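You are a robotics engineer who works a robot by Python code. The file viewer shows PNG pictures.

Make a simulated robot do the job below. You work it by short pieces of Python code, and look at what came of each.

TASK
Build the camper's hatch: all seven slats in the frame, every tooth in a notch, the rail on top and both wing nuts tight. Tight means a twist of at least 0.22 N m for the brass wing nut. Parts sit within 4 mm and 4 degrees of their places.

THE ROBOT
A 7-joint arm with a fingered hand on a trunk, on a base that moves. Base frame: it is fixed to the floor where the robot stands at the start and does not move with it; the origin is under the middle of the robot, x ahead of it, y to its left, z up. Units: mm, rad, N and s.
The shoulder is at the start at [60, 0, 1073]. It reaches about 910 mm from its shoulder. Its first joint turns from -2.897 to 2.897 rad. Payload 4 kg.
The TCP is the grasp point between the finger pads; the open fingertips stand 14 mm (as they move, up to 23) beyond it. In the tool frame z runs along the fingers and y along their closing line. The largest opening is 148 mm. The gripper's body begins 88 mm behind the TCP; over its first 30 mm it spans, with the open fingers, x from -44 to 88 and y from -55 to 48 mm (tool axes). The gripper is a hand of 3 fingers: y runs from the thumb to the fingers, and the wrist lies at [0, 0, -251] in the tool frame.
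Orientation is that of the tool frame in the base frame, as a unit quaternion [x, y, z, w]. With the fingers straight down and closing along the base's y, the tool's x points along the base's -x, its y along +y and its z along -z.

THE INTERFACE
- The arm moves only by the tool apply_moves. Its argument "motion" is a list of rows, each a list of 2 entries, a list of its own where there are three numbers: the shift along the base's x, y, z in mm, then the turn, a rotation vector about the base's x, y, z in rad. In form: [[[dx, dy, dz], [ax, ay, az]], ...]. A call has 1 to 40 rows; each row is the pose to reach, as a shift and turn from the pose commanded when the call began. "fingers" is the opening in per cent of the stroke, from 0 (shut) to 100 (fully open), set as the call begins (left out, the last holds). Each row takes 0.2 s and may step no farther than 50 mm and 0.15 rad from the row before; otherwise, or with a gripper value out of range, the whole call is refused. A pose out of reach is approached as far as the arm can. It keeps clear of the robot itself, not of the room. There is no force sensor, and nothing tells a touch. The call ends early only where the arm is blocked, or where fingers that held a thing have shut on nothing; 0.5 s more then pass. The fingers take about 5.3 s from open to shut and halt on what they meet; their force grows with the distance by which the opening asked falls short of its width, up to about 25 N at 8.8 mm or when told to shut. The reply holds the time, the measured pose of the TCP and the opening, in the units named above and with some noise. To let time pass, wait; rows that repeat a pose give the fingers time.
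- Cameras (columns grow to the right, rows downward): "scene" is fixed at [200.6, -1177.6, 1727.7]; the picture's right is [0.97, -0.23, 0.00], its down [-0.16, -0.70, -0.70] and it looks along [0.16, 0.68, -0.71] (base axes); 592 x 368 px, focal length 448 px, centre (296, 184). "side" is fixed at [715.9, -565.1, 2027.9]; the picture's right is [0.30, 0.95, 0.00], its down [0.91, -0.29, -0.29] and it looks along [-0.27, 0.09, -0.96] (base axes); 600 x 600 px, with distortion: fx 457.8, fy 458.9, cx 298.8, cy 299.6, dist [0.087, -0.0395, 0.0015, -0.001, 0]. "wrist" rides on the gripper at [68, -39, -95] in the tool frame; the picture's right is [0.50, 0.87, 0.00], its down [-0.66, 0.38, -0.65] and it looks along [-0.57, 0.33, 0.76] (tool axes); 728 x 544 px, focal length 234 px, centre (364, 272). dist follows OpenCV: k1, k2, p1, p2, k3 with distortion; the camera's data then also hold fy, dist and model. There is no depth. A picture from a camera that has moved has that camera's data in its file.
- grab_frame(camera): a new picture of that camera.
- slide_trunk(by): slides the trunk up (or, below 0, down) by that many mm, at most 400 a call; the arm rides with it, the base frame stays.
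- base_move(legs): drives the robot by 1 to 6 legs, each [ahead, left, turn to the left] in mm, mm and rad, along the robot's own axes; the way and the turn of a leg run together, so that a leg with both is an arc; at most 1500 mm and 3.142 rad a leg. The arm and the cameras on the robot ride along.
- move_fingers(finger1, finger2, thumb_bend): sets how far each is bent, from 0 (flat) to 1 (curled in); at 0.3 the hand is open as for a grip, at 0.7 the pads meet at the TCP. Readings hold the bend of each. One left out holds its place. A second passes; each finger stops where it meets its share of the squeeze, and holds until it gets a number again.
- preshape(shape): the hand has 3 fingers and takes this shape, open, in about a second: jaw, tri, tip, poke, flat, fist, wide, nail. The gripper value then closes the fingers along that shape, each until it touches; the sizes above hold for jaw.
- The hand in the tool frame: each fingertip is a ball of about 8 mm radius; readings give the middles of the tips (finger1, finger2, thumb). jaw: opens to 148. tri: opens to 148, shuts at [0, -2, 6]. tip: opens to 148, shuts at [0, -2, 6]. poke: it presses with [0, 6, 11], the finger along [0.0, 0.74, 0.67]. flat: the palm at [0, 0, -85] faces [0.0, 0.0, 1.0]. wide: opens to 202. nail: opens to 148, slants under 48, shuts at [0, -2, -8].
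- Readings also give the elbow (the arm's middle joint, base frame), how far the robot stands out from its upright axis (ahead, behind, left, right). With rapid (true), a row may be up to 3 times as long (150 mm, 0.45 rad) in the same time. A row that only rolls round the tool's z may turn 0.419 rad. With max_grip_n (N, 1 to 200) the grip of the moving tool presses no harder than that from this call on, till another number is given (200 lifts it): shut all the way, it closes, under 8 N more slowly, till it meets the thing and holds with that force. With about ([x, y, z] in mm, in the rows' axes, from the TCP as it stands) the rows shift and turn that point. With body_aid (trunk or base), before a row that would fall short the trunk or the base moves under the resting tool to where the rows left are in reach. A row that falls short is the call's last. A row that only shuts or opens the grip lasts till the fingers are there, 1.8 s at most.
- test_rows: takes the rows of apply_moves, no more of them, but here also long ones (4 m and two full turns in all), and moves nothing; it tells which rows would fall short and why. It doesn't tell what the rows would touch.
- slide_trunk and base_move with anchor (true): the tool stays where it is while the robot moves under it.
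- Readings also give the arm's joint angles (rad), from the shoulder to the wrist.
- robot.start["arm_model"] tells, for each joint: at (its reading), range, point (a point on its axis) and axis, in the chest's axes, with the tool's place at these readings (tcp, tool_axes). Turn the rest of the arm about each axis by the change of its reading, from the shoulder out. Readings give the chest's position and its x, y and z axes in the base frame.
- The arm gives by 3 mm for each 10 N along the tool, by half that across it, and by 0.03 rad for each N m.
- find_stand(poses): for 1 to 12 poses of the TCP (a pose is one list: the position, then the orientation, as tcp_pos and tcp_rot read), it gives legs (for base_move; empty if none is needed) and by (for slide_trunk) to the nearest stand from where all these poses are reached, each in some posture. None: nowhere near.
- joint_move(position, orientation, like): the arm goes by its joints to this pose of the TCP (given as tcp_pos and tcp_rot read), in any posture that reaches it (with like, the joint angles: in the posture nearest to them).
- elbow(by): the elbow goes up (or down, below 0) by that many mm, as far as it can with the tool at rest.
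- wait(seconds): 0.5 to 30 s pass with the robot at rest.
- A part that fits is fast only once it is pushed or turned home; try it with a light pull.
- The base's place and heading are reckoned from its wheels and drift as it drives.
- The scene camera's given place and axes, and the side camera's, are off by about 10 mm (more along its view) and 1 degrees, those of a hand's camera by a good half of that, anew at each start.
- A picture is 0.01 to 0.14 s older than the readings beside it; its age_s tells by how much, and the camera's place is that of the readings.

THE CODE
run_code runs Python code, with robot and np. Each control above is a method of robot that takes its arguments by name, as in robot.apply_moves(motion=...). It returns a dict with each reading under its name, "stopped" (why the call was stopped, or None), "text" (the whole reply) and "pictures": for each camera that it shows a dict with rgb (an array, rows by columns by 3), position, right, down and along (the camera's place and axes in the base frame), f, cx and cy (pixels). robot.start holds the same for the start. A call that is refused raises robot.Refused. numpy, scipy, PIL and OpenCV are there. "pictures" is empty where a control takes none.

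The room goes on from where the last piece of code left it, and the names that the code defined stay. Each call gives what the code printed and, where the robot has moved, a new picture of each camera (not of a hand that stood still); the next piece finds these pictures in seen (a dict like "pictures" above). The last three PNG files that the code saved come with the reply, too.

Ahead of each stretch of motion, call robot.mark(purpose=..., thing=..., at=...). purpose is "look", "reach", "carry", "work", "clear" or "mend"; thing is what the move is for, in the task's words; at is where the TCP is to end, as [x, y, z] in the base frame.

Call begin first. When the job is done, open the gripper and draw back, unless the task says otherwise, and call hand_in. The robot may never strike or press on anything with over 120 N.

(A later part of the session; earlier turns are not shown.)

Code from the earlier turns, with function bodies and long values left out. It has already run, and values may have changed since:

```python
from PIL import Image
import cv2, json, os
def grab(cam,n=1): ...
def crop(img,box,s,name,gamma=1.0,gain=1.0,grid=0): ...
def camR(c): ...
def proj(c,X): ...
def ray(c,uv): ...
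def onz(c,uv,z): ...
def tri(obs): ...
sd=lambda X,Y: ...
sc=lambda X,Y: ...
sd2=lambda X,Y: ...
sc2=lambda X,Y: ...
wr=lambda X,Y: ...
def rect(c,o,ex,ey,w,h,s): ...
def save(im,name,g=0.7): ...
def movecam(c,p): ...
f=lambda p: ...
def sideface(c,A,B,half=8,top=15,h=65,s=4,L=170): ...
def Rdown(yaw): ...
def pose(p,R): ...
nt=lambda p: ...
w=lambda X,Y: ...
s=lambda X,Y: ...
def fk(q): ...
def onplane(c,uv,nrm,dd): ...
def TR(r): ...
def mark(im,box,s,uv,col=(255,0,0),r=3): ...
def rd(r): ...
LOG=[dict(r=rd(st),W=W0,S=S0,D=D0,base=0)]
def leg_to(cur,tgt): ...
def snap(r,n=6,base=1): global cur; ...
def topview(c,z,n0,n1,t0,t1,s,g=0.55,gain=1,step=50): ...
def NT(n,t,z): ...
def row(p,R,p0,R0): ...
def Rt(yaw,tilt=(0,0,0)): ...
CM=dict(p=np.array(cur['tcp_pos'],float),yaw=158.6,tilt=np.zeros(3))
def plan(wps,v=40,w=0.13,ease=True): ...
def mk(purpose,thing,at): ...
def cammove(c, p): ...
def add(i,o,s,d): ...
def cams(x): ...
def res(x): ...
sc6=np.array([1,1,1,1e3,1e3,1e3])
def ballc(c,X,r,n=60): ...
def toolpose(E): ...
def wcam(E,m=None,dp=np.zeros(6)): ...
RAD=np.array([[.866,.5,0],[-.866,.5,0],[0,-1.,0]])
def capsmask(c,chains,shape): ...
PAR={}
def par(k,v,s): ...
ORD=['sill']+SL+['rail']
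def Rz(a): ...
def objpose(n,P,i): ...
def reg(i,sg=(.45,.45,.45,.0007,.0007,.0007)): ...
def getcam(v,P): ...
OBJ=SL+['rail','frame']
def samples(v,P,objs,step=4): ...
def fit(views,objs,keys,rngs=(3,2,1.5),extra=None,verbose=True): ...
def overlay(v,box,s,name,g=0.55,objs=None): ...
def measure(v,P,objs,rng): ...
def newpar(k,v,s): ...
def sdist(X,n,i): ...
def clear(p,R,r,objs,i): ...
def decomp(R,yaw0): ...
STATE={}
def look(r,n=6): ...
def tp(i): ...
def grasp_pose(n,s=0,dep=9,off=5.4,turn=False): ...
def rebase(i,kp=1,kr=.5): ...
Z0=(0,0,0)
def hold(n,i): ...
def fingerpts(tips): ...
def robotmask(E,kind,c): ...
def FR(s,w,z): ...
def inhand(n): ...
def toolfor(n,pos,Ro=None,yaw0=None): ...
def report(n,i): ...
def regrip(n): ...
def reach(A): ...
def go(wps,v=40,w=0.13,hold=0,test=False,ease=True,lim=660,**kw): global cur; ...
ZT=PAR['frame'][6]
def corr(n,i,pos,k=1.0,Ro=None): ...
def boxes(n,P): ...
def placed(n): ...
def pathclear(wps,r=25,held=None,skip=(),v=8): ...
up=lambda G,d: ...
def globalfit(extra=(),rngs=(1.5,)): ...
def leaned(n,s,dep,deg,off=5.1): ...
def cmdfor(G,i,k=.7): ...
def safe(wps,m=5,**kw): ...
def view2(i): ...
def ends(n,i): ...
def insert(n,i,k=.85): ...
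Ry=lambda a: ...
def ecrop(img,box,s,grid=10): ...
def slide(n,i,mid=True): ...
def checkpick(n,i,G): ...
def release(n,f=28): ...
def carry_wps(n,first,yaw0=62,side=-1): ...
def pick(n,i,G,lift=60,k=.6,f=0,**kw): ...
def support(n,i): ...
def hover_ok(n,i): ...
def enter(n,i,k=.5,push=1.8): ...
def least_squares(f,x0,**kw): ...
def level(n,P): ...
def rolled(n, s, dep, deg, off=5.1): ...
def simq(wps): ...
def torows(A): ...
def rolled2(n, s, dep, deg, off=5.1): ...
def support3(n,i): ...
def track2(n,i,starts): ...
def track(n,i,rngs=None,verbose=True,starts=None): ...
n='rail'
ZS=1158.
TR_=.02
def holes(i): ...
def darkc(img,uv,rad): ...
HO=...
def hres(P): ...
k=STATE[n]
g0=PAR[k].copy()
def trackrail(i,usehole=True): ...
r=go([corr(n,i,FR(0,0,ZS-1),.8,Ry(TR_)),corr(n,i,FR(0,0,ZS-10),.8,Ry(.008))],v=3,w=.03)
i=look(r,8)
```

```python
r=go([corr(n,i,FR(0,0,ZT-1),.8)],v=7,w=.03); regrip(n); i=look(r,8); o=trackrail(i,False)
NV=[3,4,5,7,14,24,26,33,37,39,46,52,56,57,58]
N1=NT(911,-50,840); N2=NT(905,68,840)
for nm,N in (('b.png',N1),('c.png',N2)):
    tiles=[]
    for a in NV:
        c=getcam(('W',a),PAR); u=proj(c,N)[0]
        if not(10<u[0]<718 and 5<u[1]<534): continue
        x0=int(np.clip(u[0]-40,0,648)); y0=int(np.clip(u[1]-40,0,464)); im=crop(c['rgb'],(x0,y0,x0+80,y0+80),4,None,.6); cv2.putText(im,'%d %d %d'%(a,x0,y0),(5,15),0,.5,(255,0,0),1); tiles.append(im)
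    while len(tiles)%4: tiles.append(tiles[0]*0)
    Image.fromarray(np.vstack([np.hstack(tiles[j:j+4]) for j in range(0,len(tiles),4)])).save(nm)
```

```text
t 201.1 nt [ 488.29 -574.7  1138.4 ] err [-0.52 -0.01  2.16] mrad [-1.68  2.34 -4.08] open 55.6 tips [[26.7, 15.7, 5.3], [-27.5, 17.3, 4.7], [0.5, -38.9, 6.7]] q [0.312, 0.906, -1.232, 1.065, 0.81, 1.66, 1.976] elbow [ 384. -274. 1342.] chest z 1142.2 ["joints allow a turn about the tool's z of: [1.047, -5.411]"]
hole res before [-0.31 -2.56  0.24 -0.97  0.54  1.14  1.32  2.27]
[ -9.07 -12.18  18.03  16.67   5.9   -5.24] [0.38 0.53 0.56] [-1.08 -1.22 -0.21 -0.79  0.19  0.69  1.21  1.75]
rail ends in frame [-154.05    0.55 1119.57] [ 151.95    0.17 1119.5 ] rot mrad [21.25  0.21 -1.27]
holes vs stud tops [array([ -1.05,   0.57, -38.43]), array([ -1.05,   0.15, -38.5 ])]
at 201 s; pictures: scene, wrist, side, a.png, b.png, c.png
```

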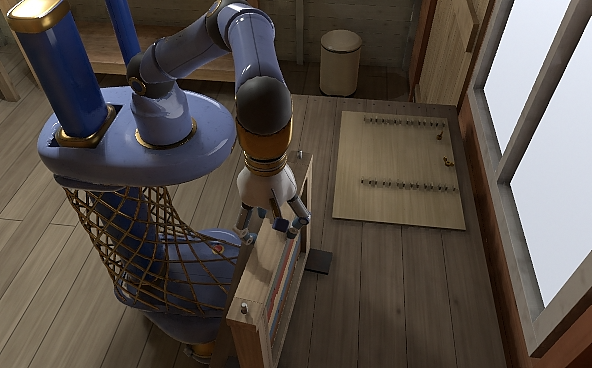

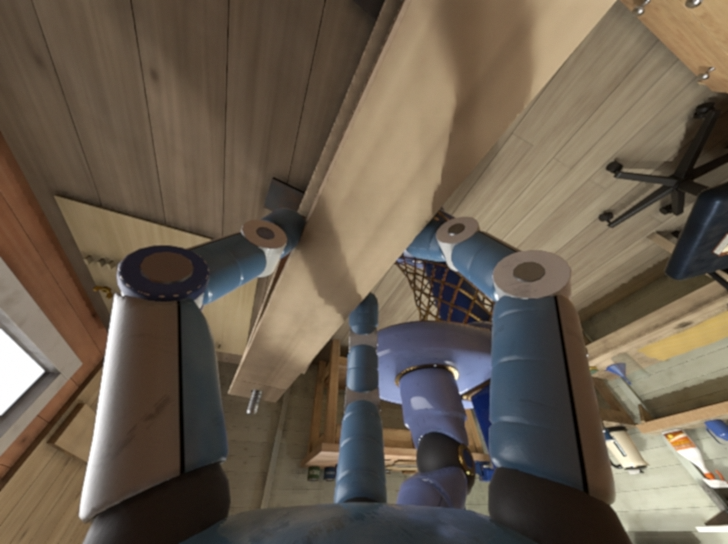

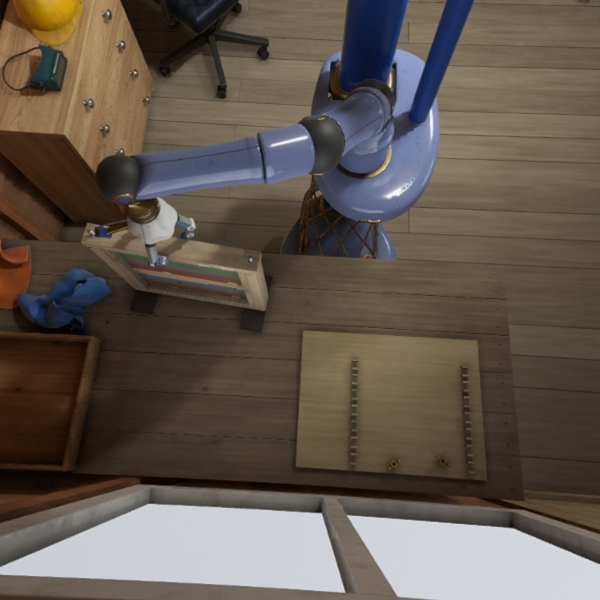

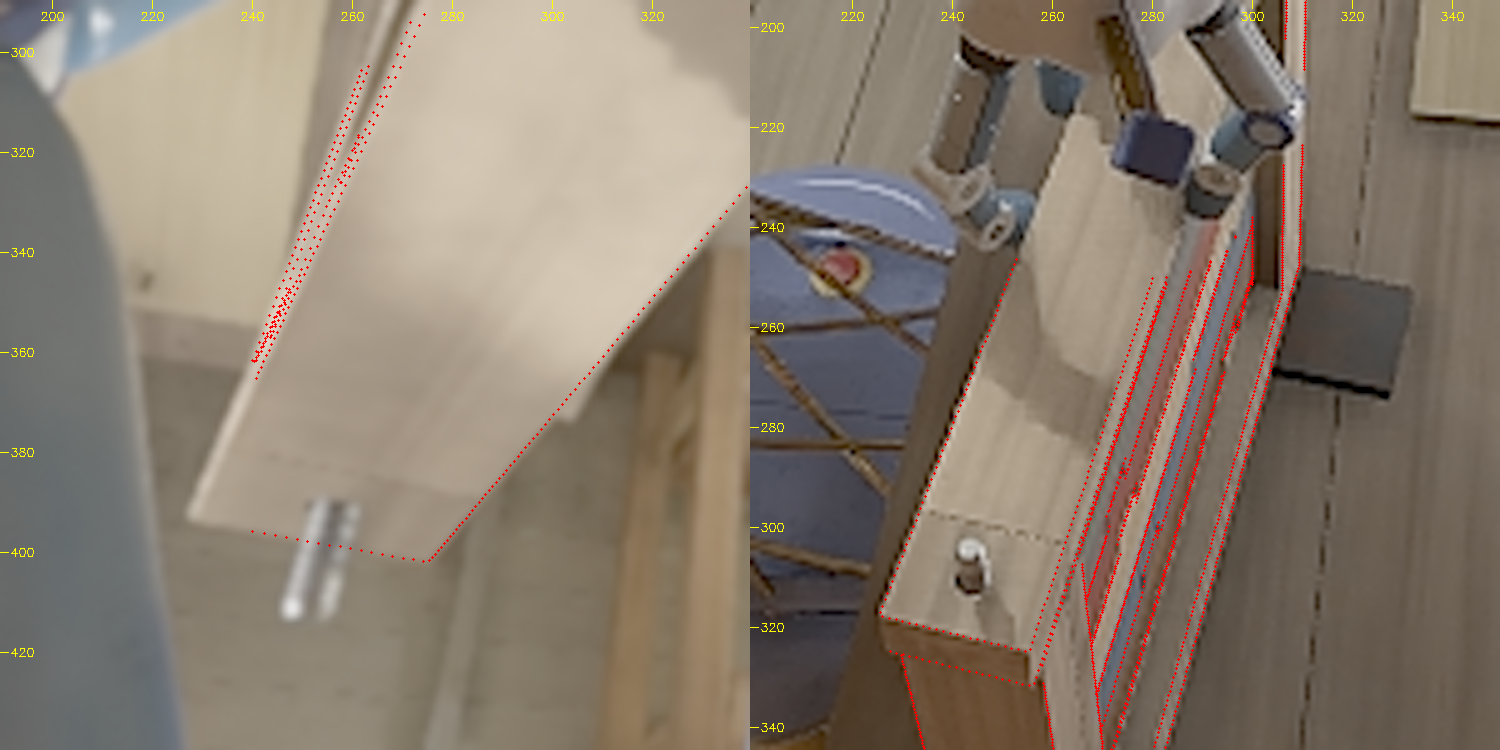

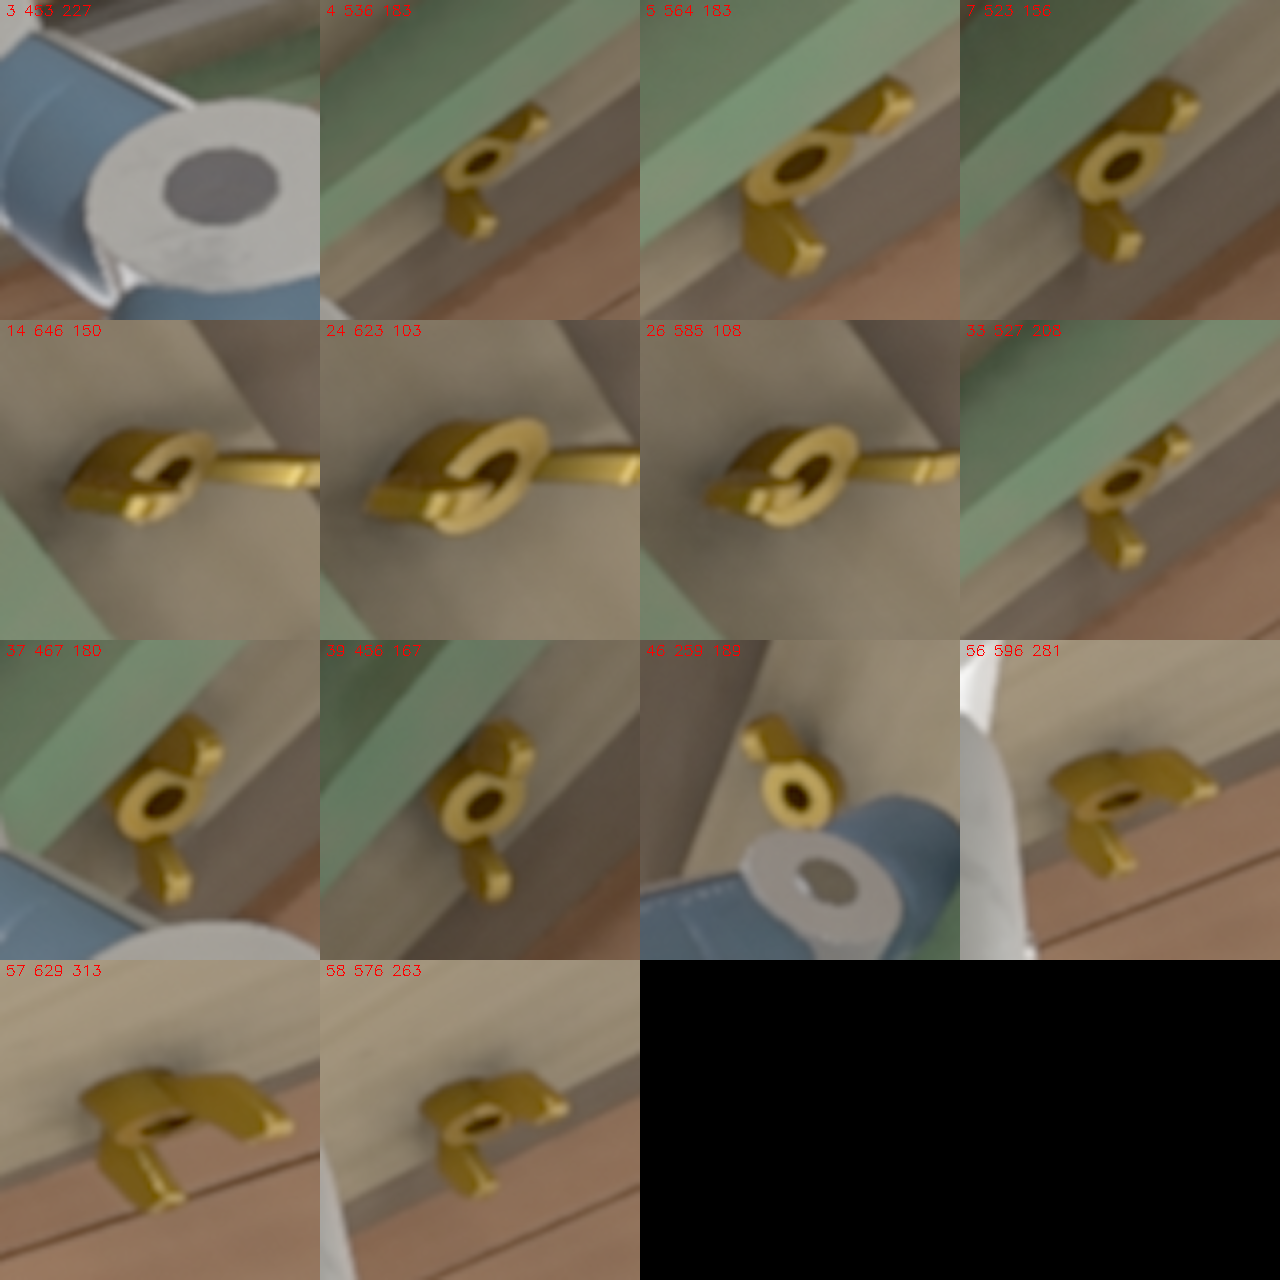

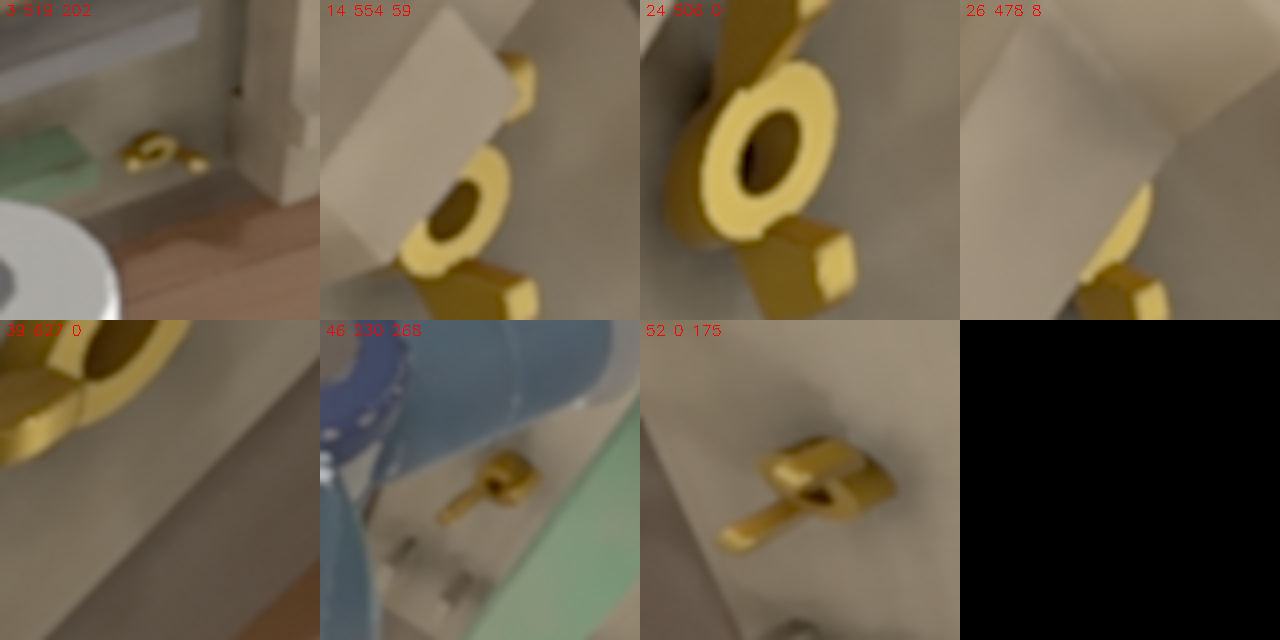

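```python
from scipy.spatial import ConvexHull
def yellow(img):
    L=(img/255)**2.2; s=(np.minimum(L[...,0],L[...,1]*1.9)-L[...,2])/(L[...,0]+L[...,2]+.004); return np.clip((s-.42)/.25,0,1)*(L[...,0]>L[...,1])
# rb, rt, hub height, wing thickness, wing polygon (4 outer points x,z)
NS=np.array([10,9,9,4, 10,0.5, 20,9, 20,19, 15.5,21])
def nutparts(S):
    a=np.linspace(0,2*np.pi,24,endpoint=False); cs=np.stack([np.cos(a),np.sin(a),0*a],1)
    hub=np.vstack([cs*S[0],cs*S[1]+[0,0,S[2]]]); w2=np.vstack([S[4:].reshape(-1,2),[S[1]-.5,S[2]]])
    return [hub]+[np.array([[sg*x,y,z] for x,z in w2 for y in(-S[3]/2,S[3]/2)]) for sg in(1,-1)]
def softmask(c,parts,p,R,box,blur=.8):
    x0,y0,x1,y1=box; yy,xx=np.mgrid[y0:y1,x0:x1]+.5; d=None
    for P_ in parts:
        uv=proj(c,p+P_@R.T); E_=ConvexHull(uv).equations; e=(xx[...,None]*E_[:,0]+yy[...,None]*E_[:,1]+E_[:,2]).max(2); d=e if d is None else np.minimum(d,e)
    return 1/(1+np.exp(np.clip(d/blur*1.7,-30,30)))
def nutobs(v,N,rad=32):
    c=getcam(v,PAR); uv=proj(c,N+np.array([[a,b,z] for a in(-rad*.7,rad*.7) for b in(-rad*.7,rad*.7) for z in(-2,24)])); H,W_=c['rgb'].shape[:2]
    box=(max(0,int(uv[:,0].min())),max(0,int(uv[:,1].min())),min(W_,int(uv[:,0].max())),min(H,int(uv[:,1].max()))); E=LOG[v[1]]
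    if 'm'+v[0] not in E: E['m'+v[0]]=robotmask(E,v[0],c)
    sl=np.s_[box[1]:box[3],box[0]:box[2]]; return c,box,yellow(c['rgb'][sl]),1-E['m'+v[0]][sl]
ZM=PAR['zmat'][0]
O1=[nutobs(('W',a),NT(911,-50,ZM)) for a in (7,14,24,26,37,39,46,56,57,58)]; O2=[nutobs(('W',a),NT(904,67,ZM)) for a in (3,24,37,39,44,46,52)]
def f(x,bl):
    parts=nutparts(x[6:]); o=[(x[6:]-NS)/3]
    for O,q in((O1,x[:3]),(O2,x[3:6])):
        for c,box,Y,m in O: o.append(((softmask(c,parts,np.r_[q[:2],ZM],Rz(q[2]/20),box,bl)-Y)*m).ravel())
    return np.concatenate(o)
x=np.r_[NT(911,-50,0)[:2],np.radians(69+42)*20,NT(904,67,0)[:2],np.radians(69-30)*20,NS]
for bl in (2,.8): x=least_squares(lambda x:f(x,bl),x,max_nfev=25).x
NS=x[6:].copy(); NUT=[(np.r_[x[0:2],ZM],x[2]/20),(np.r_[x[3:5],ZM],x[5]/20)]; print(NS,[(nt(p),np.degrees(a)) for p,a in NUT])
def drawnut(c,box,p,R,s=4,g=.6):
    im=crop(c['rgb'],box,s,None,g)
    for P_ in nutparts(NS):
        uv=proj(c,p+P_@R.T); cv2.polylines(im,[((uv[ConvexHull(uv).vertices]-box[:2])*s).astype(np.int32)],True,(255,0,0),1)
    a=np.linspace(0,2*np.pi,24); uv=proj(c,p+np.stack([4*np.cos(a),4*np.sin(a),0*a+NS[2]],1)@R.T); cv2.polylines(im,[((uv-box[:2])*s).astype(np.int32)],True,(0,255,255),1)
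    return im
tiles=[]
for O,(p,a) in zip((O1,O2),NUT):
    for c,box,Y,m in O:
        u=proj(c,p+[0,0,10])[0]; x0=int(np.clip(u[0]-40,0,648)); y0=int(np.clip(u[1]-40,0,464)); tiles.append(drawnut(c,(x0,y0,x0+80,y0+80),p,Rz(a)))
tiles=tiles[1:]
Image.fromarray(np.vstack([np.hstack(tiles[j:j+4]) for j in range(0,16,4)])).save('a.png')
```

```text
[ 4.73  9.48  8.68  5.2  11.38  4.79 18.69  8.07 18.31 19.42 10.4  19.77] [(array([911.94, -50.37, 831.05]), np.float64(108.34261088214657)), (array([898.93,  66.18, 831.05]), np.float64(39.08452675187972))]
at 201 s; pictures: a.png
```

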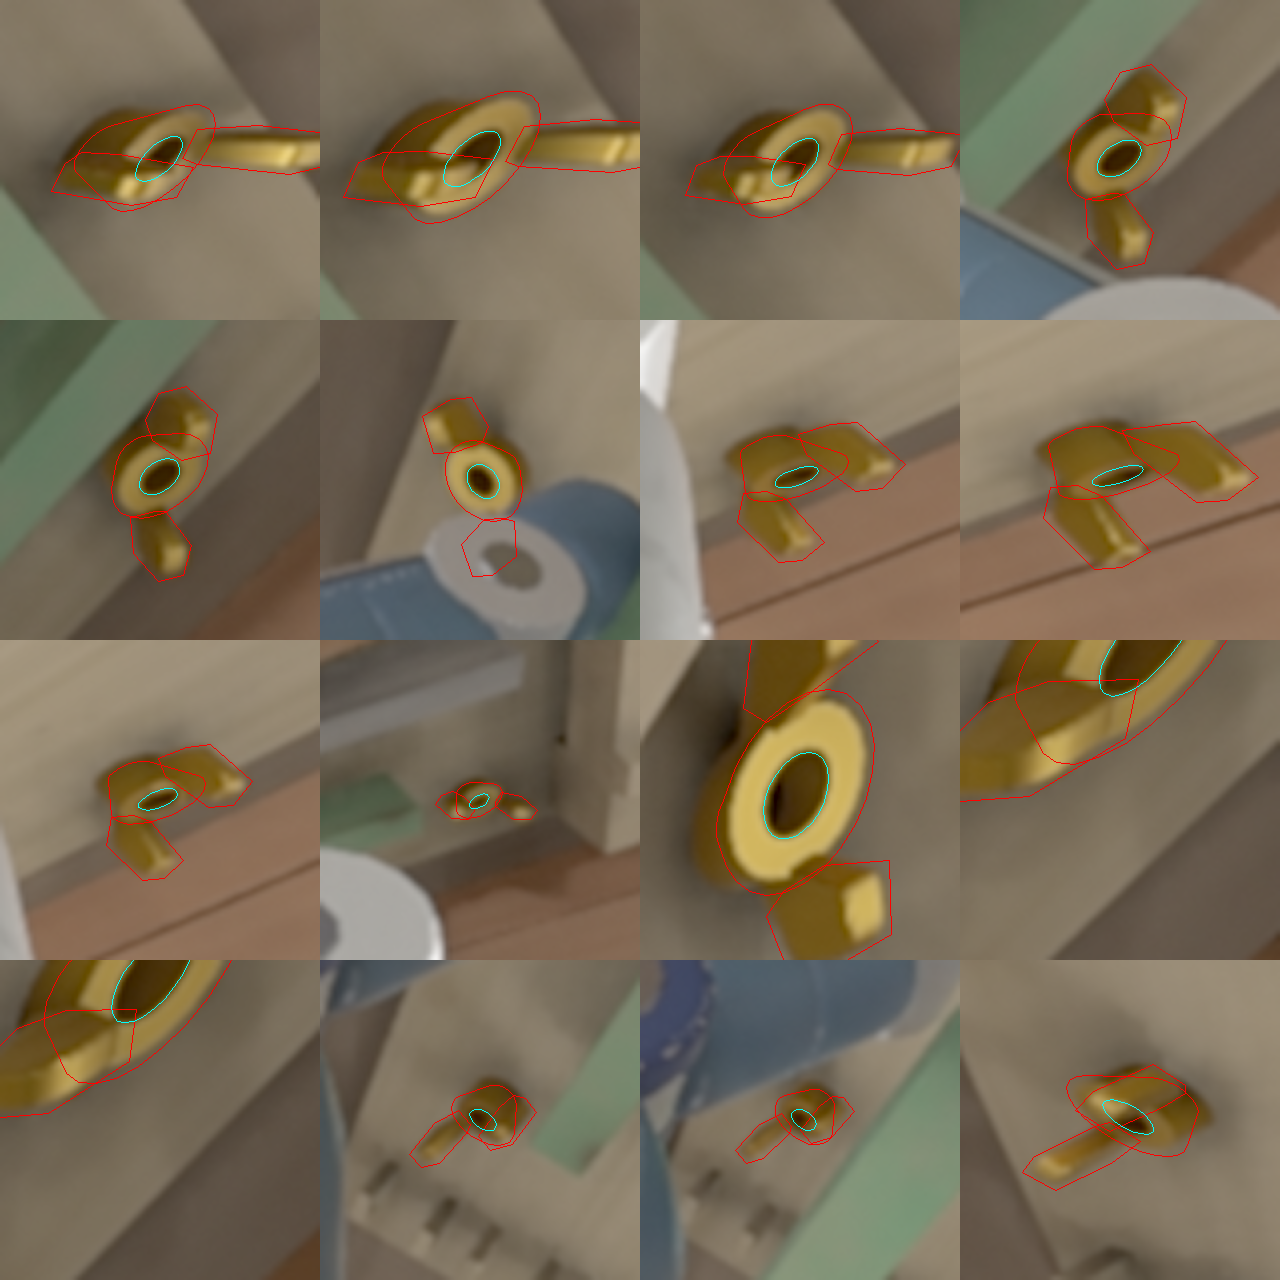

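```python
NS=np.array([8.6,8.2,8.6,3.6, 8,2.5, 18,8.5, 17.6,18.3, 13,19.3])
def nutdist(X,p,R):
    o=(np.atleast_2d(X)-p)@R; out=[]
    rr=np.hypot(o[:,0],o[:,1]); out.append(np.hypot(np.maximum(np.maximum(rr-8.3,3.8-rr),0),np.maximum(np.maximum(o[:,2]-NS[2],-o[:,2]),0)))
    poly=np.vstack([NS[4:].reshape(-1,2),[NS[1]-.5,NS[2]]]).astype(np.float32)
    for sg in(1,-1):
        d2=np.array([max(0,-cv2.pointPolygonTest(poly,(float(sg*a[0]),float(a[2])),True)) for a in o]); out.append(np.hypot(d2,np.maximum(abs(o[:,1])-NS[3]/2,0)))
    return np.array(out)
def fingerclear(G,tips,p,R):
    Rg=Rt(*G[1:]); o=[]
    for f_ in fingerpts(tips):
        a=np.linspace(0,1,12)[:,None]; X=G[0]+np.vstack([f_[3]*(1-a)+f_[2]*a,f_[2]*(1-a)+f_[1]*a])@Rg.T; rr=np.r_[8+a[:,0],9+a[:,0]*2]
        o.append(np.r_[(nutdist(X,p,R)-rr).min(1),(X[:,2]-rr).min()-p[2]])
    return np.array(o)
SH=np.array(cur['chest position'])+60*np.array(cur['chest axes'][0])
def dragpose(p,yaw,r_,h=15.6,want=655):
    d=p-SH; d[2]=0; d/=np.linalg.norm(d); ax=np.cross(d,[0,0,1.])
    for deg in np.arange(20,50,.25):
        tl=np.radians(deg)*ax; R=Rt(yaw,tl); P_=p+[0,0,h]-R@[0,-r_,6]
        if np.linalg.norm(P_-251*R[:,2]-SH)<want: return (P_,yaw,tl),deg,d
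for (p,a) in NUT:
    for dy in (-15,0,15):
        D_,deg,d=dragpose(p,np.degrees(a)+dy,26); print(dy,deg,nt(D_[0]),fingerclear(D_,RAD*26+[0,0,6],p,Rz(a)).round(1).tolist())
tiles=[]
for O,(p,a) in zip((O1,O2),NUT):
    for c,box,Y,m in O:
        u=proj(c,p+[0,0,10])[0]; x0=int(np.clip(u[0]-40,0,648)); y0=int(np.clip(u[1]-40,0,464)); tiles.append(drawnut(c,(x0,y0,x0+80,y0+80),p,Rz(a)))
tiles=tiles[1:]
Image.fromarray(np.vstack([np.hstack(tiles[j:j+4]) for j in range(0,16,4)])).save('a.png')
for q in [(150,487),(520,512)]: print(nt(onz(getcam(('D',0),PAR),q,835)))
```

```text
-15 36.0 [927.46 -40.86 866.17] [[33.5, 31.5, 40.2, 25.9], [35.5, 43.5, 25.9, 33.3], [-0.0, 1.7, 2.0, 7.6]]
0 35.5 [924.57 -34.99 864.43] [[32.0, 27.9, 42.6, 20.1], [35.6, 40.8, 29.9, 33.7], [-0.0, 2.0, 2.0, 7.6]]
15 34.75 [920.62 -30.2  861.81] [[30.6, 24.4, 43.2, 13.7], [35.2, 37.8, 33.2, 32.2], [-0.0, 2.0, 2.0, 7.6]]
-15 37.0 [911.41  46.04 858.93] [[34.8, 33.8, 37.4, 30.7], [29.3, 42.0, 25.3, 6.9], [-0.0, 2.0, 2.0, 7.6]]
0 38.0 [914.23  51.02 862.41] [[35.8, 30.6, 40.1, 34.2], [30.7, 41.7, 28.4, 14.1], [-0.0, 2.0, 1.6, 7.6]]
15 38.75 [915.74  56.97 865.22] [[36.2, 27.2, 42.6, 35.8], [32.3, 40.5, 31.7, 21.1], [-0.0, 2.0, 1.0, 7.6]]
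[ 989.79 -631.91  835.  ]
[996.92 239.35 835.  ]
at 201 s; pictures: a.png
```

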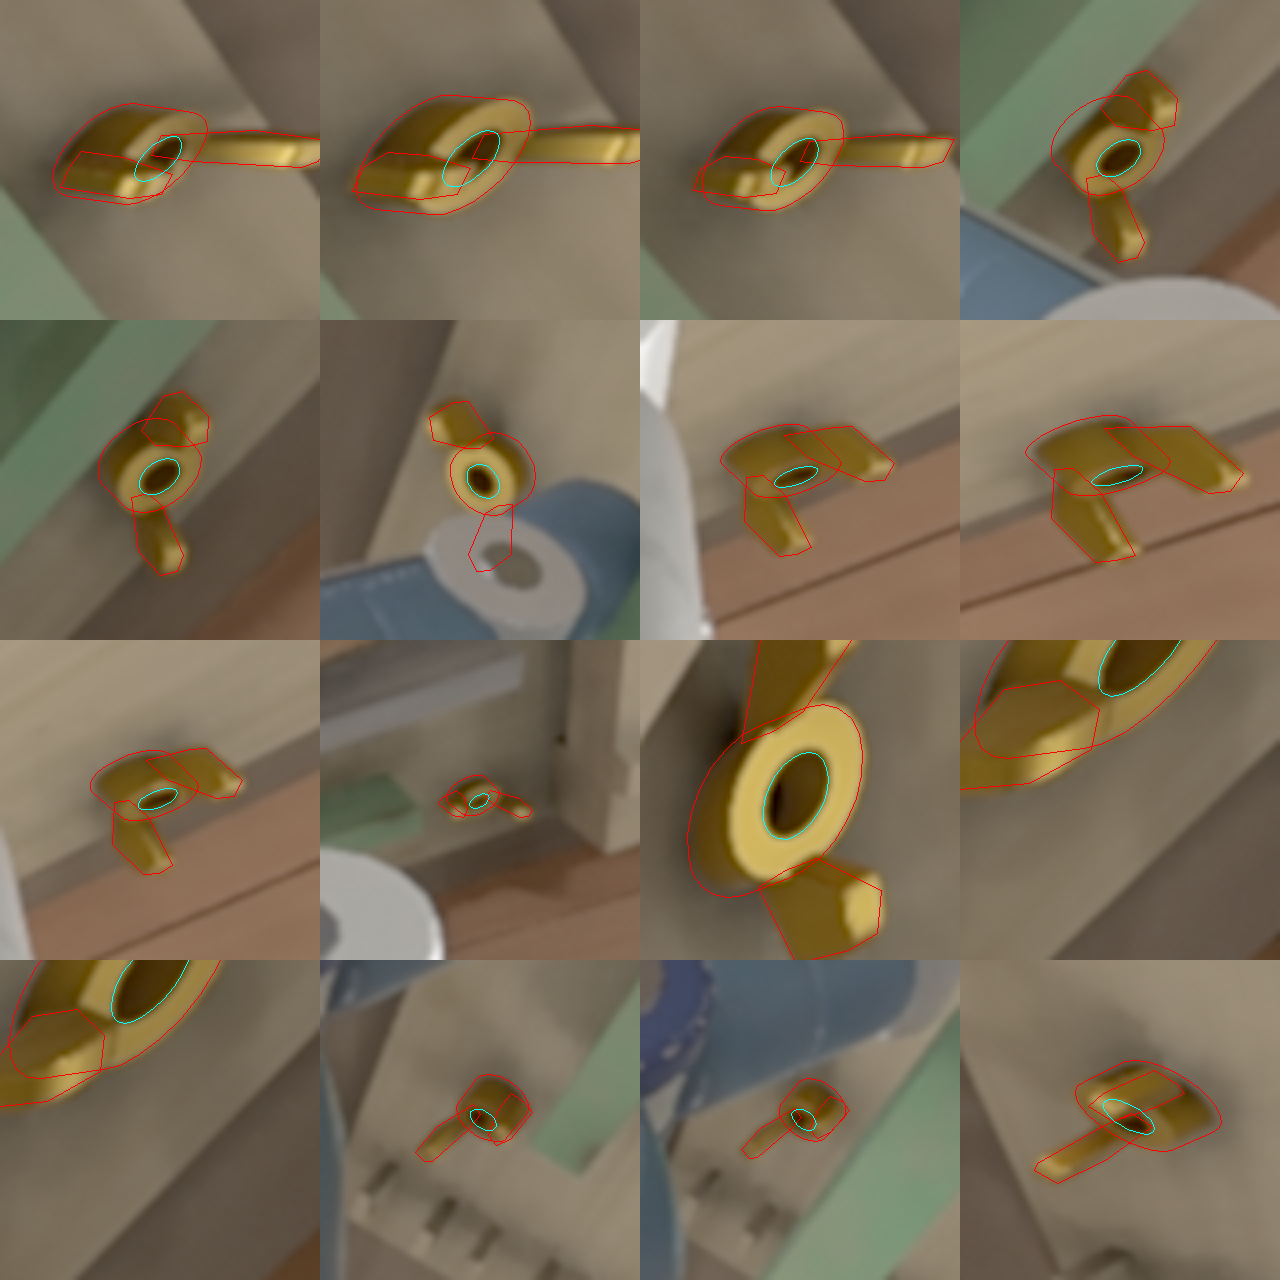

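```python
NS=np.array([8.1,8.1,8.4,3.6, 8,2.8, 18,8.5, 17.6,18.3, 13,19.3])
def level(n,P): return P['frame'][6] if n=='rail' else P['frame'][5]+P['strip'][0]+.4+sum(P['h_'+k][0]+.5 for k in ORD[1:ORD.index(n)])
placed('rail')
p,a=NUT[0]; D1,deg,d1=dragpose(p,np.degrees(a),26)
wps=[(CM['p']+[0,0,38],-116,None),(FR(110,-75,1195),-85,Z0),(NT(660,-270,1110),-5,D1[2]*.25),(NT(830,-100,960),80,D1[2]*.8),up(D1,45),up(D1,22)]
pathclear(wps[:1],46); pathclear(wps+[D1],30); ok=go(wps+[D1,(D1[0]-145*d1,None,None)],test=True); print(simq(wps+[D1])[-1])
if ok:
    mk('clear','rail',wps[0][0]); r=go([(CM['p'],None,None)],fingers=51); r=go(wps[:1],v=20,ease=False)
    mk('reach','first wing nut',D1[0]); r=go(wps[1:],v=36,w=.135,fingers=24); i=look(r,8)
    fit([('W',i),('S',i),('D',i)],OBJ,['in_rail'],rngs=(3,1.5)); overlay(('S',i),(210,135,350,368),4,'b.png',0.6)
    c=getcam(('W',i),PAR); u=proj(c,p+[0,0,10])[0].astype(int); Image.fromarray(drawnut(c,(u[0]-70,u[1]-70,u[0]+90,u[1]+90),p,Rz(a),5)).save('a.png')
```

```text
clear {'white': (25.9, 0.2), 'rail': (3.0, 0.2)} reach 622.0
clear {'white': (15.9, 0.01), 'rail': (-10.6, 0.01)} reach 654.8
39 reach 655.0 every row is in reach
fingertips at the last pose, as now bent (base frame): [[720.0, -299.0, 861.0], [733.0, -348.0, 877.0], [683.0, -343.0, 841.0]]
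[-0.27  1.44 -0.4   0.55  0.53  0.59 -0.71]
t 202.2 nt [ 488.38 -574.67 1138.1 ] err [-0.42 -0.01  1.86] mrad [-4.09 -1.43 -4.09] open 76.5 tips [[39.2, 23.1, 5.2], [-38.9, 23.4, 4.9], [-0.1, -47.4, 5.9]] q [0.312, 0.906, -1.232, 1.065, 0.81, 1.658, 1.976] elbow [ 384. -274. 1342.] chest z 1142.2 ["joints allow a turn about the tool's z of: [1.047, -5.411]"]
t 203.1 nt [ 486.68 -575.53 1175.  ] err [-2.32 -0.21  0.76] mrad [-1.17  1.05 -1.48] open 76.4 tips [[39.2, 23.1, 5.2], [-38.9, 23.4, 4.9], [0.1, -45.8, 5.4]] q [0.374, 0.88, -1.216, 0.932, 0.794, 1.761, 1.977] elbow [ 371. -287. 1346.] chest z 1142.2 ["joints allow a turn about the tool's z of: [1.047, -5.236]"]
t 210.2 nt [925.62 -35.35 885.7 ] err [ 0.86 -0.7  -0.73] mrad [-0.92  3.56 -0.38] open 35.4 tips [[21.5, 13.1, 5.6], [-21.9, 13.4, 6.4], [0.3, -25.5, 5.6]] q [-0.272, 1.403, -0.407, 0.546, 0.52, 0.625, -0.7] elbow [ 466.  -85. 1166.] chest z 1143.5 ["joints allow a turn about the tool's z of: [3.84, -2.443]"]
n 1987 rms px 0.1231764508203599
in_rail [-0.83 -0.09 -2.02] +- [0.27 0.1  0.97]
at 210 s; pictures: scene, wrist, side, b.png, a.png
```

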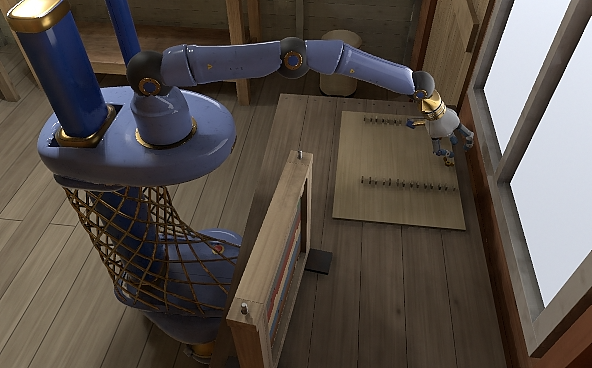

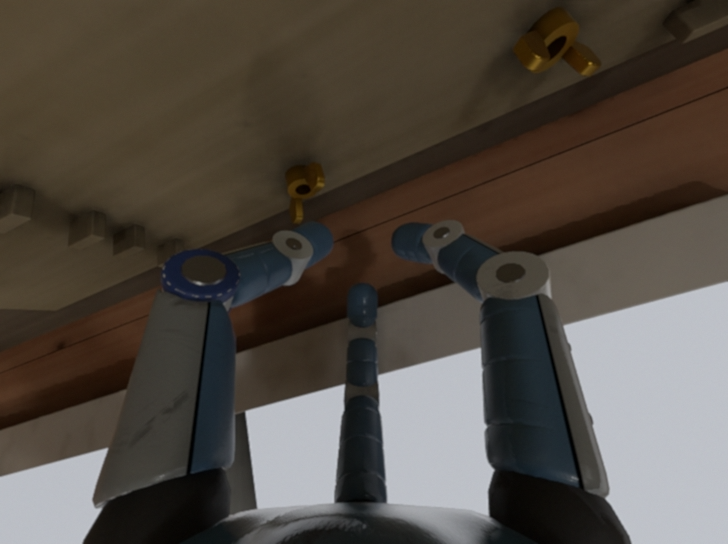

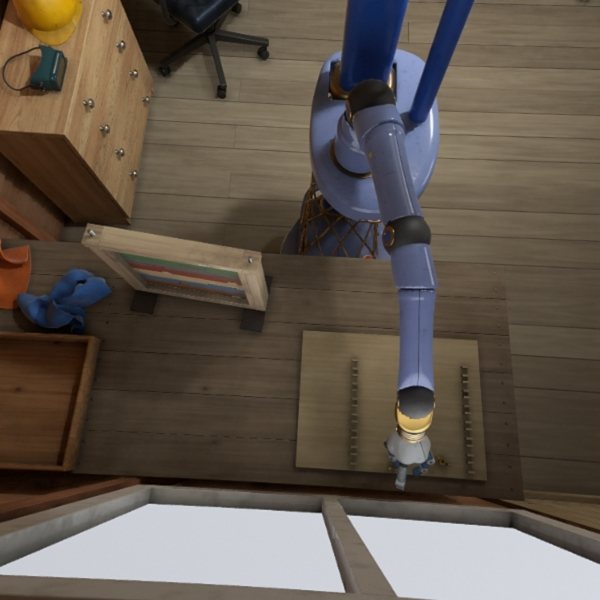

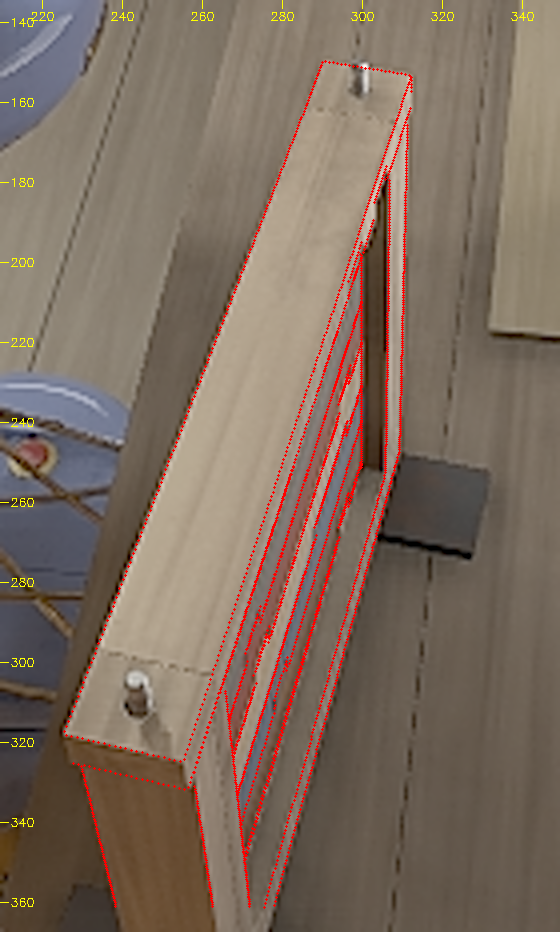

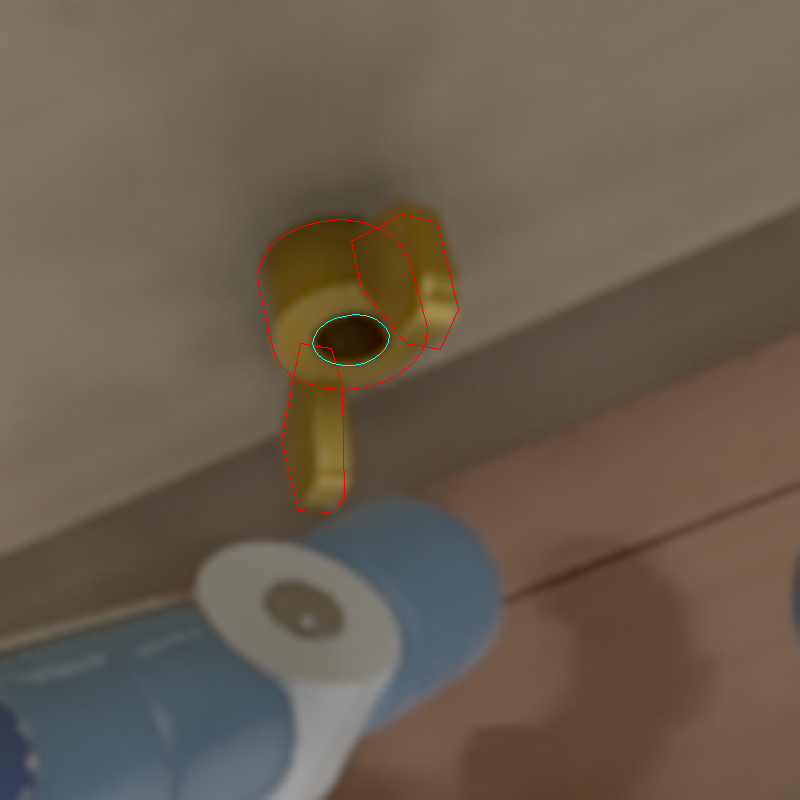

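```python
def shownut(i,p,R,name='a.png',s=5,m=80):
    c=getcam(('W',i),PAR); u=proj(c,p+R@[0,0,10])[0].astype(int); x0=int(np.clip(u[0]-m,0,728-2*m)); y0=int(np.clip(u[1]-m,0,544-2*m)); im=drawnut(c,(x0,y0,x0+2*m,y0+2*m),p,R,s,.5)
    if name: Image.fromarray(im).save(name)
    return im
Dc=cmdfor(D1,i,.4)
r=go([up(Dc,-2.5)],v=7); i=look(r,6); a1=shownut(i,p,Rz(a),None,4)
mk('work','first wing nut',Dc[0]-145*d1)
r=go([(Dc[0]+[0,0,-2.5]-35*d1,None,None)],v=9); i=look(r,6); a2=shownut(i,p-35*d1,Rz(a),None,4); Image.fromarray(np.hstack([a1,a2])).save('a.png')
```

```text
t 211.8 nt [925.36 -34.38 863.4 ] err [1.49 0.24 1.71] mrad [ 2.17  4.46 -0.81] open 35.4 tips [[21.5, 13.1, 5.6], [-21.9, 13.4, 6.4], [0.3, -25.5, 5.6]] q [-0.267, 1.452, -0.401, 0.518, 0.517, 0.602, -0.693] elbow [ 466.  -85. 1147.] chest z 1143.6 ["joints allow a turn about the tool's z of: [3.84, -2.443]"]
t 213.4 nt [889.91 -40.46 861.6 ] err [ 0.29 -0.73 -0.09] mrad [-0.73  4.59 -0.5 ] open 35.1 tips [[21.5, 13.1, 5.6], [-21.9, 13.4, 6.4], [0.3, -25.5, 5.6]] q [-0.298, 1.251, -0.297, 0.939, 0.545, 0.387, -0.846] elbow [ 459.  -69. 1215.] chest z 1143.6 ["joints allow a turn about the tool's z of: [4.189, -2.967]"]
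at 213 s; pictures: scene, wrist, side, a.png
```

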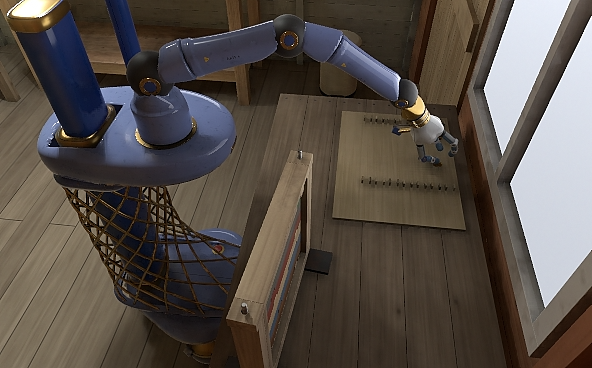

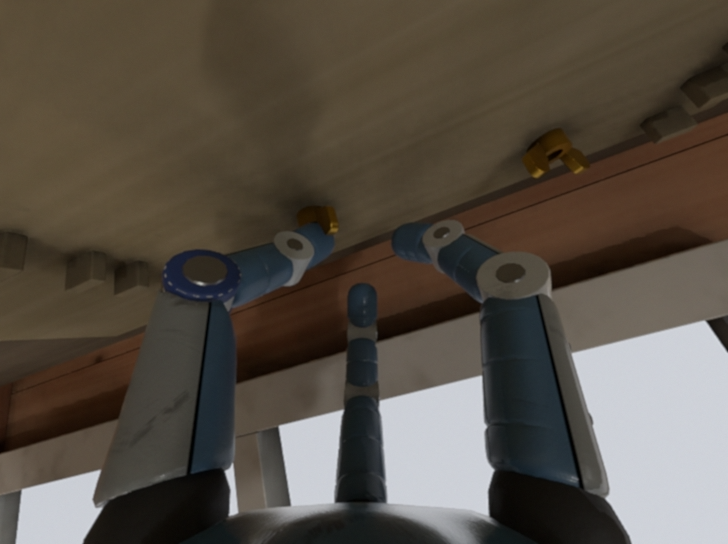

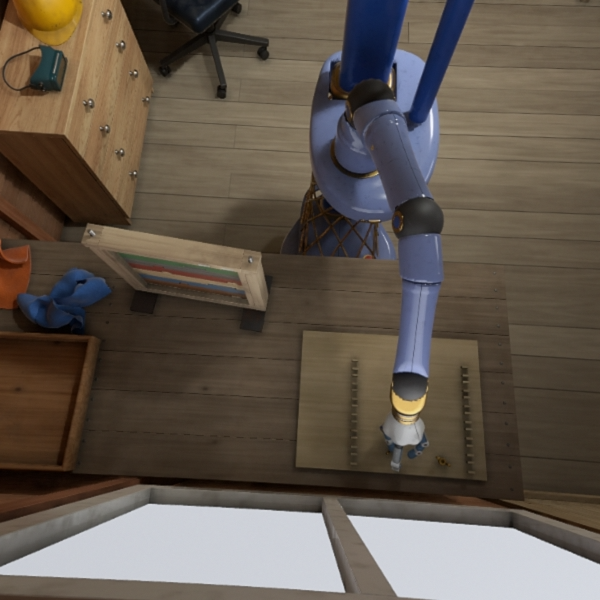

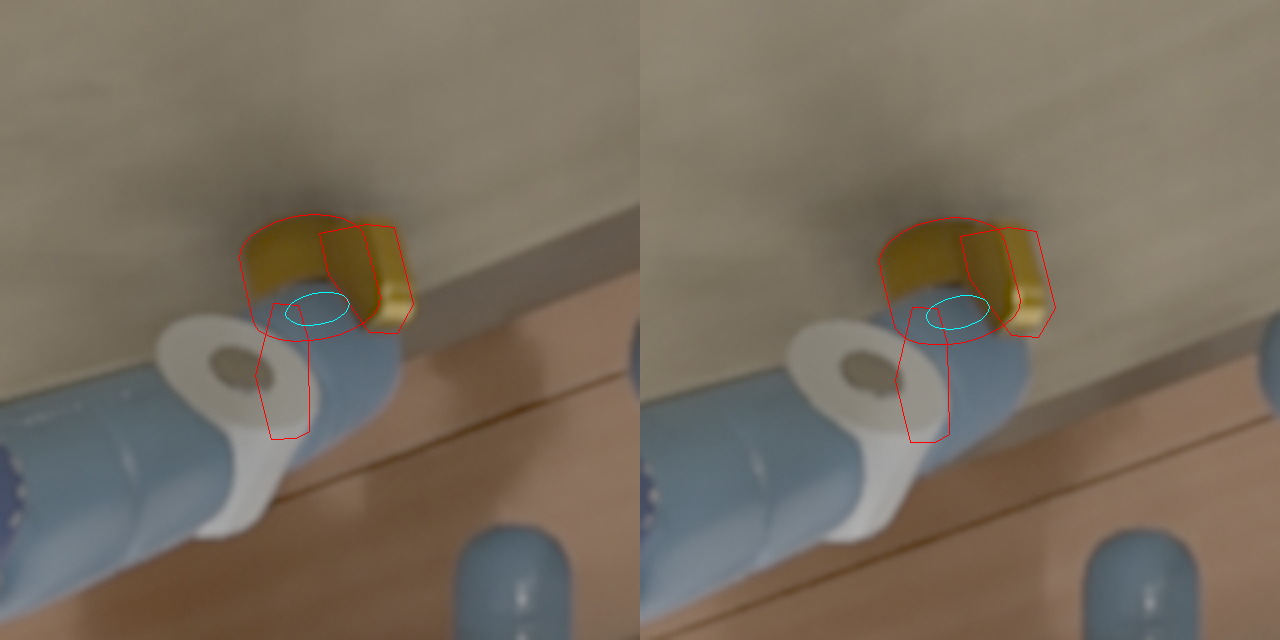

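```python
import inspect
print(CM, Dc, d1, NUT)
for L in (100,125,145):
    print(L, nt(NUT[0][0]-L*d1))
    print(simq([(Dc[0]+np.array([0,0,-2.5])-L*d1,None,None)]))
```

```text
{'p': array([ 817.31, -352.97,  861.69]), 'yaw': np.float64(108.34832279280738), 'tilt': array([-0.14, -0.6 ,  0.  ])} (array([ 851.41, -360.84,  864.19]), np.float64(108.34832279280738), array([-0.14, -0.6 ,  0.  ])) [ 0.97 -0.22  0.  ] [(array([ 834.68, -370.79,  831.05]), np.float64(1.8909352801004957)), (array([ 863.89, -257.21,  831.05]), np.float64(0.682153678404106))]
100 [812.87 -63.95 831.05]
[[-0.3   1.21 -0.27  1.03  0.55  0.33 -0.89]
 [-0.29  1.18 -0.24  1.09  0.55  0.29 -0.91]
 [-0.29  1.15 -0.22  1.16  0.56  0.26 -0.93]
 [-0.28  1.12 -0.19  1.22  0.56  0.22 -0.96]
 [-0.27  1.09 -0.17  1.27  0.56  0.19 -0.98]
 [-0.26  1.07 -0.15  1.33  0.56  0.15 -0.99]
 [-0.25  1.04 -0.12  1.38  0.56  0.12 -1.01]]
125 [788.1  -67.34 831.05]
[[-0.29  1.21 -0.26  1.03  0.55  0.33 -0.89]
 [-0.29  1.17 -0.24  1.1   0.56  0.29 -0.91]
 [-0.28  1.14 -0.21  1.17  0.56  0.25 -0.94]
 [-0.28  1.11 -0.19  1.24  0.56  0.21 -0.96]
 [-0.26  1.08 -0.16  1.3   0.56  0.17 -0.98]
 [-0.25  1.05 -0.13  1.35  0.56  0.14 -1.  ]
 [-0.24  1.03 -0.11  1.41  0.56  0.1  -1.02]
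 [-0.22  1.   -0.08  1.46  0.55  0.07 -1.03]
 [-0.21  0.98 -0.05  1.51  0.55  0.04 -1.04]]
145 [768.29 -70.06 831.05]
[[-0.29  1.21 -0.26  1.03  0.55  0.33 -0.89]
 [-0.29  1.17 -0.24  1.1   0.56  0.29 -0.91]
 [-0.28  1.14 -0.21  1.17  0.56  0.25 -0.94]
 [-0.28  1.11 -0.19  1.24  0.56  0.21 -0.96]
 [-0.26  1.08 -0.16  1.3   0.56  0.17 -0.98]
 [-0.25  1.05 -0.13  1.35  0.56  0.14 -1.  ]
 [-0.24  1.03 -0.11  1.41  0.56  0.1  -1.02]
 [-0.22  1.   -0.08  1.46  0.55  0.07 -1.03]
 [-0.21  0.98 -0.05  1.51  0.55  0.04 -1.04]
 [-0.19  0.96 -0.03  1.56  0.54  0.   -1.05]
 [-0.17  0.94  0.    1.61  0.53 -0.03 -1.06]]
at 213 s; pictures: none, as the robot has not moved
```

```python
print(SH, nt(SH))
E_=Dc[0]+np.array([0,0,-2.5])-145*d1
mk('work','wing nut',E_)
r=go([(E_,None,None)],v=11)
i=look(r,6)
pn=NUT[0][0]-145*d1
shownut(i,pn,Rz(NUT[0][1]),'a.png',5,80)
print(tp(i)[0]-CM['p'])
```

```text
[  72.96 -195.11 1142.18] [ 137.46 -156.5  1142.18]
t 216.3 nt [780.4  -55.72 863.5 ] err [-0.32 -0.85  1.81] mrad [-0.73  4.59 -0.5 ] open 34.8 tips [[21.5, 13.1, 5.6], [-21.9, 13.4, 6.4], [0.5, -25.3, 6.2]] q [-0.185, 0.937, -0.017, 1.597, 0.586, -0.01, -1.103] elbow [ 423. -108. 1311.] chest z 1143.4 ["joints allow a turn about the tool's z of: [5.934, -4.887]"]
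[ 0.79 -0.42  2.72]
at 216 s; pictures: scene, wrist, side, a.png
```

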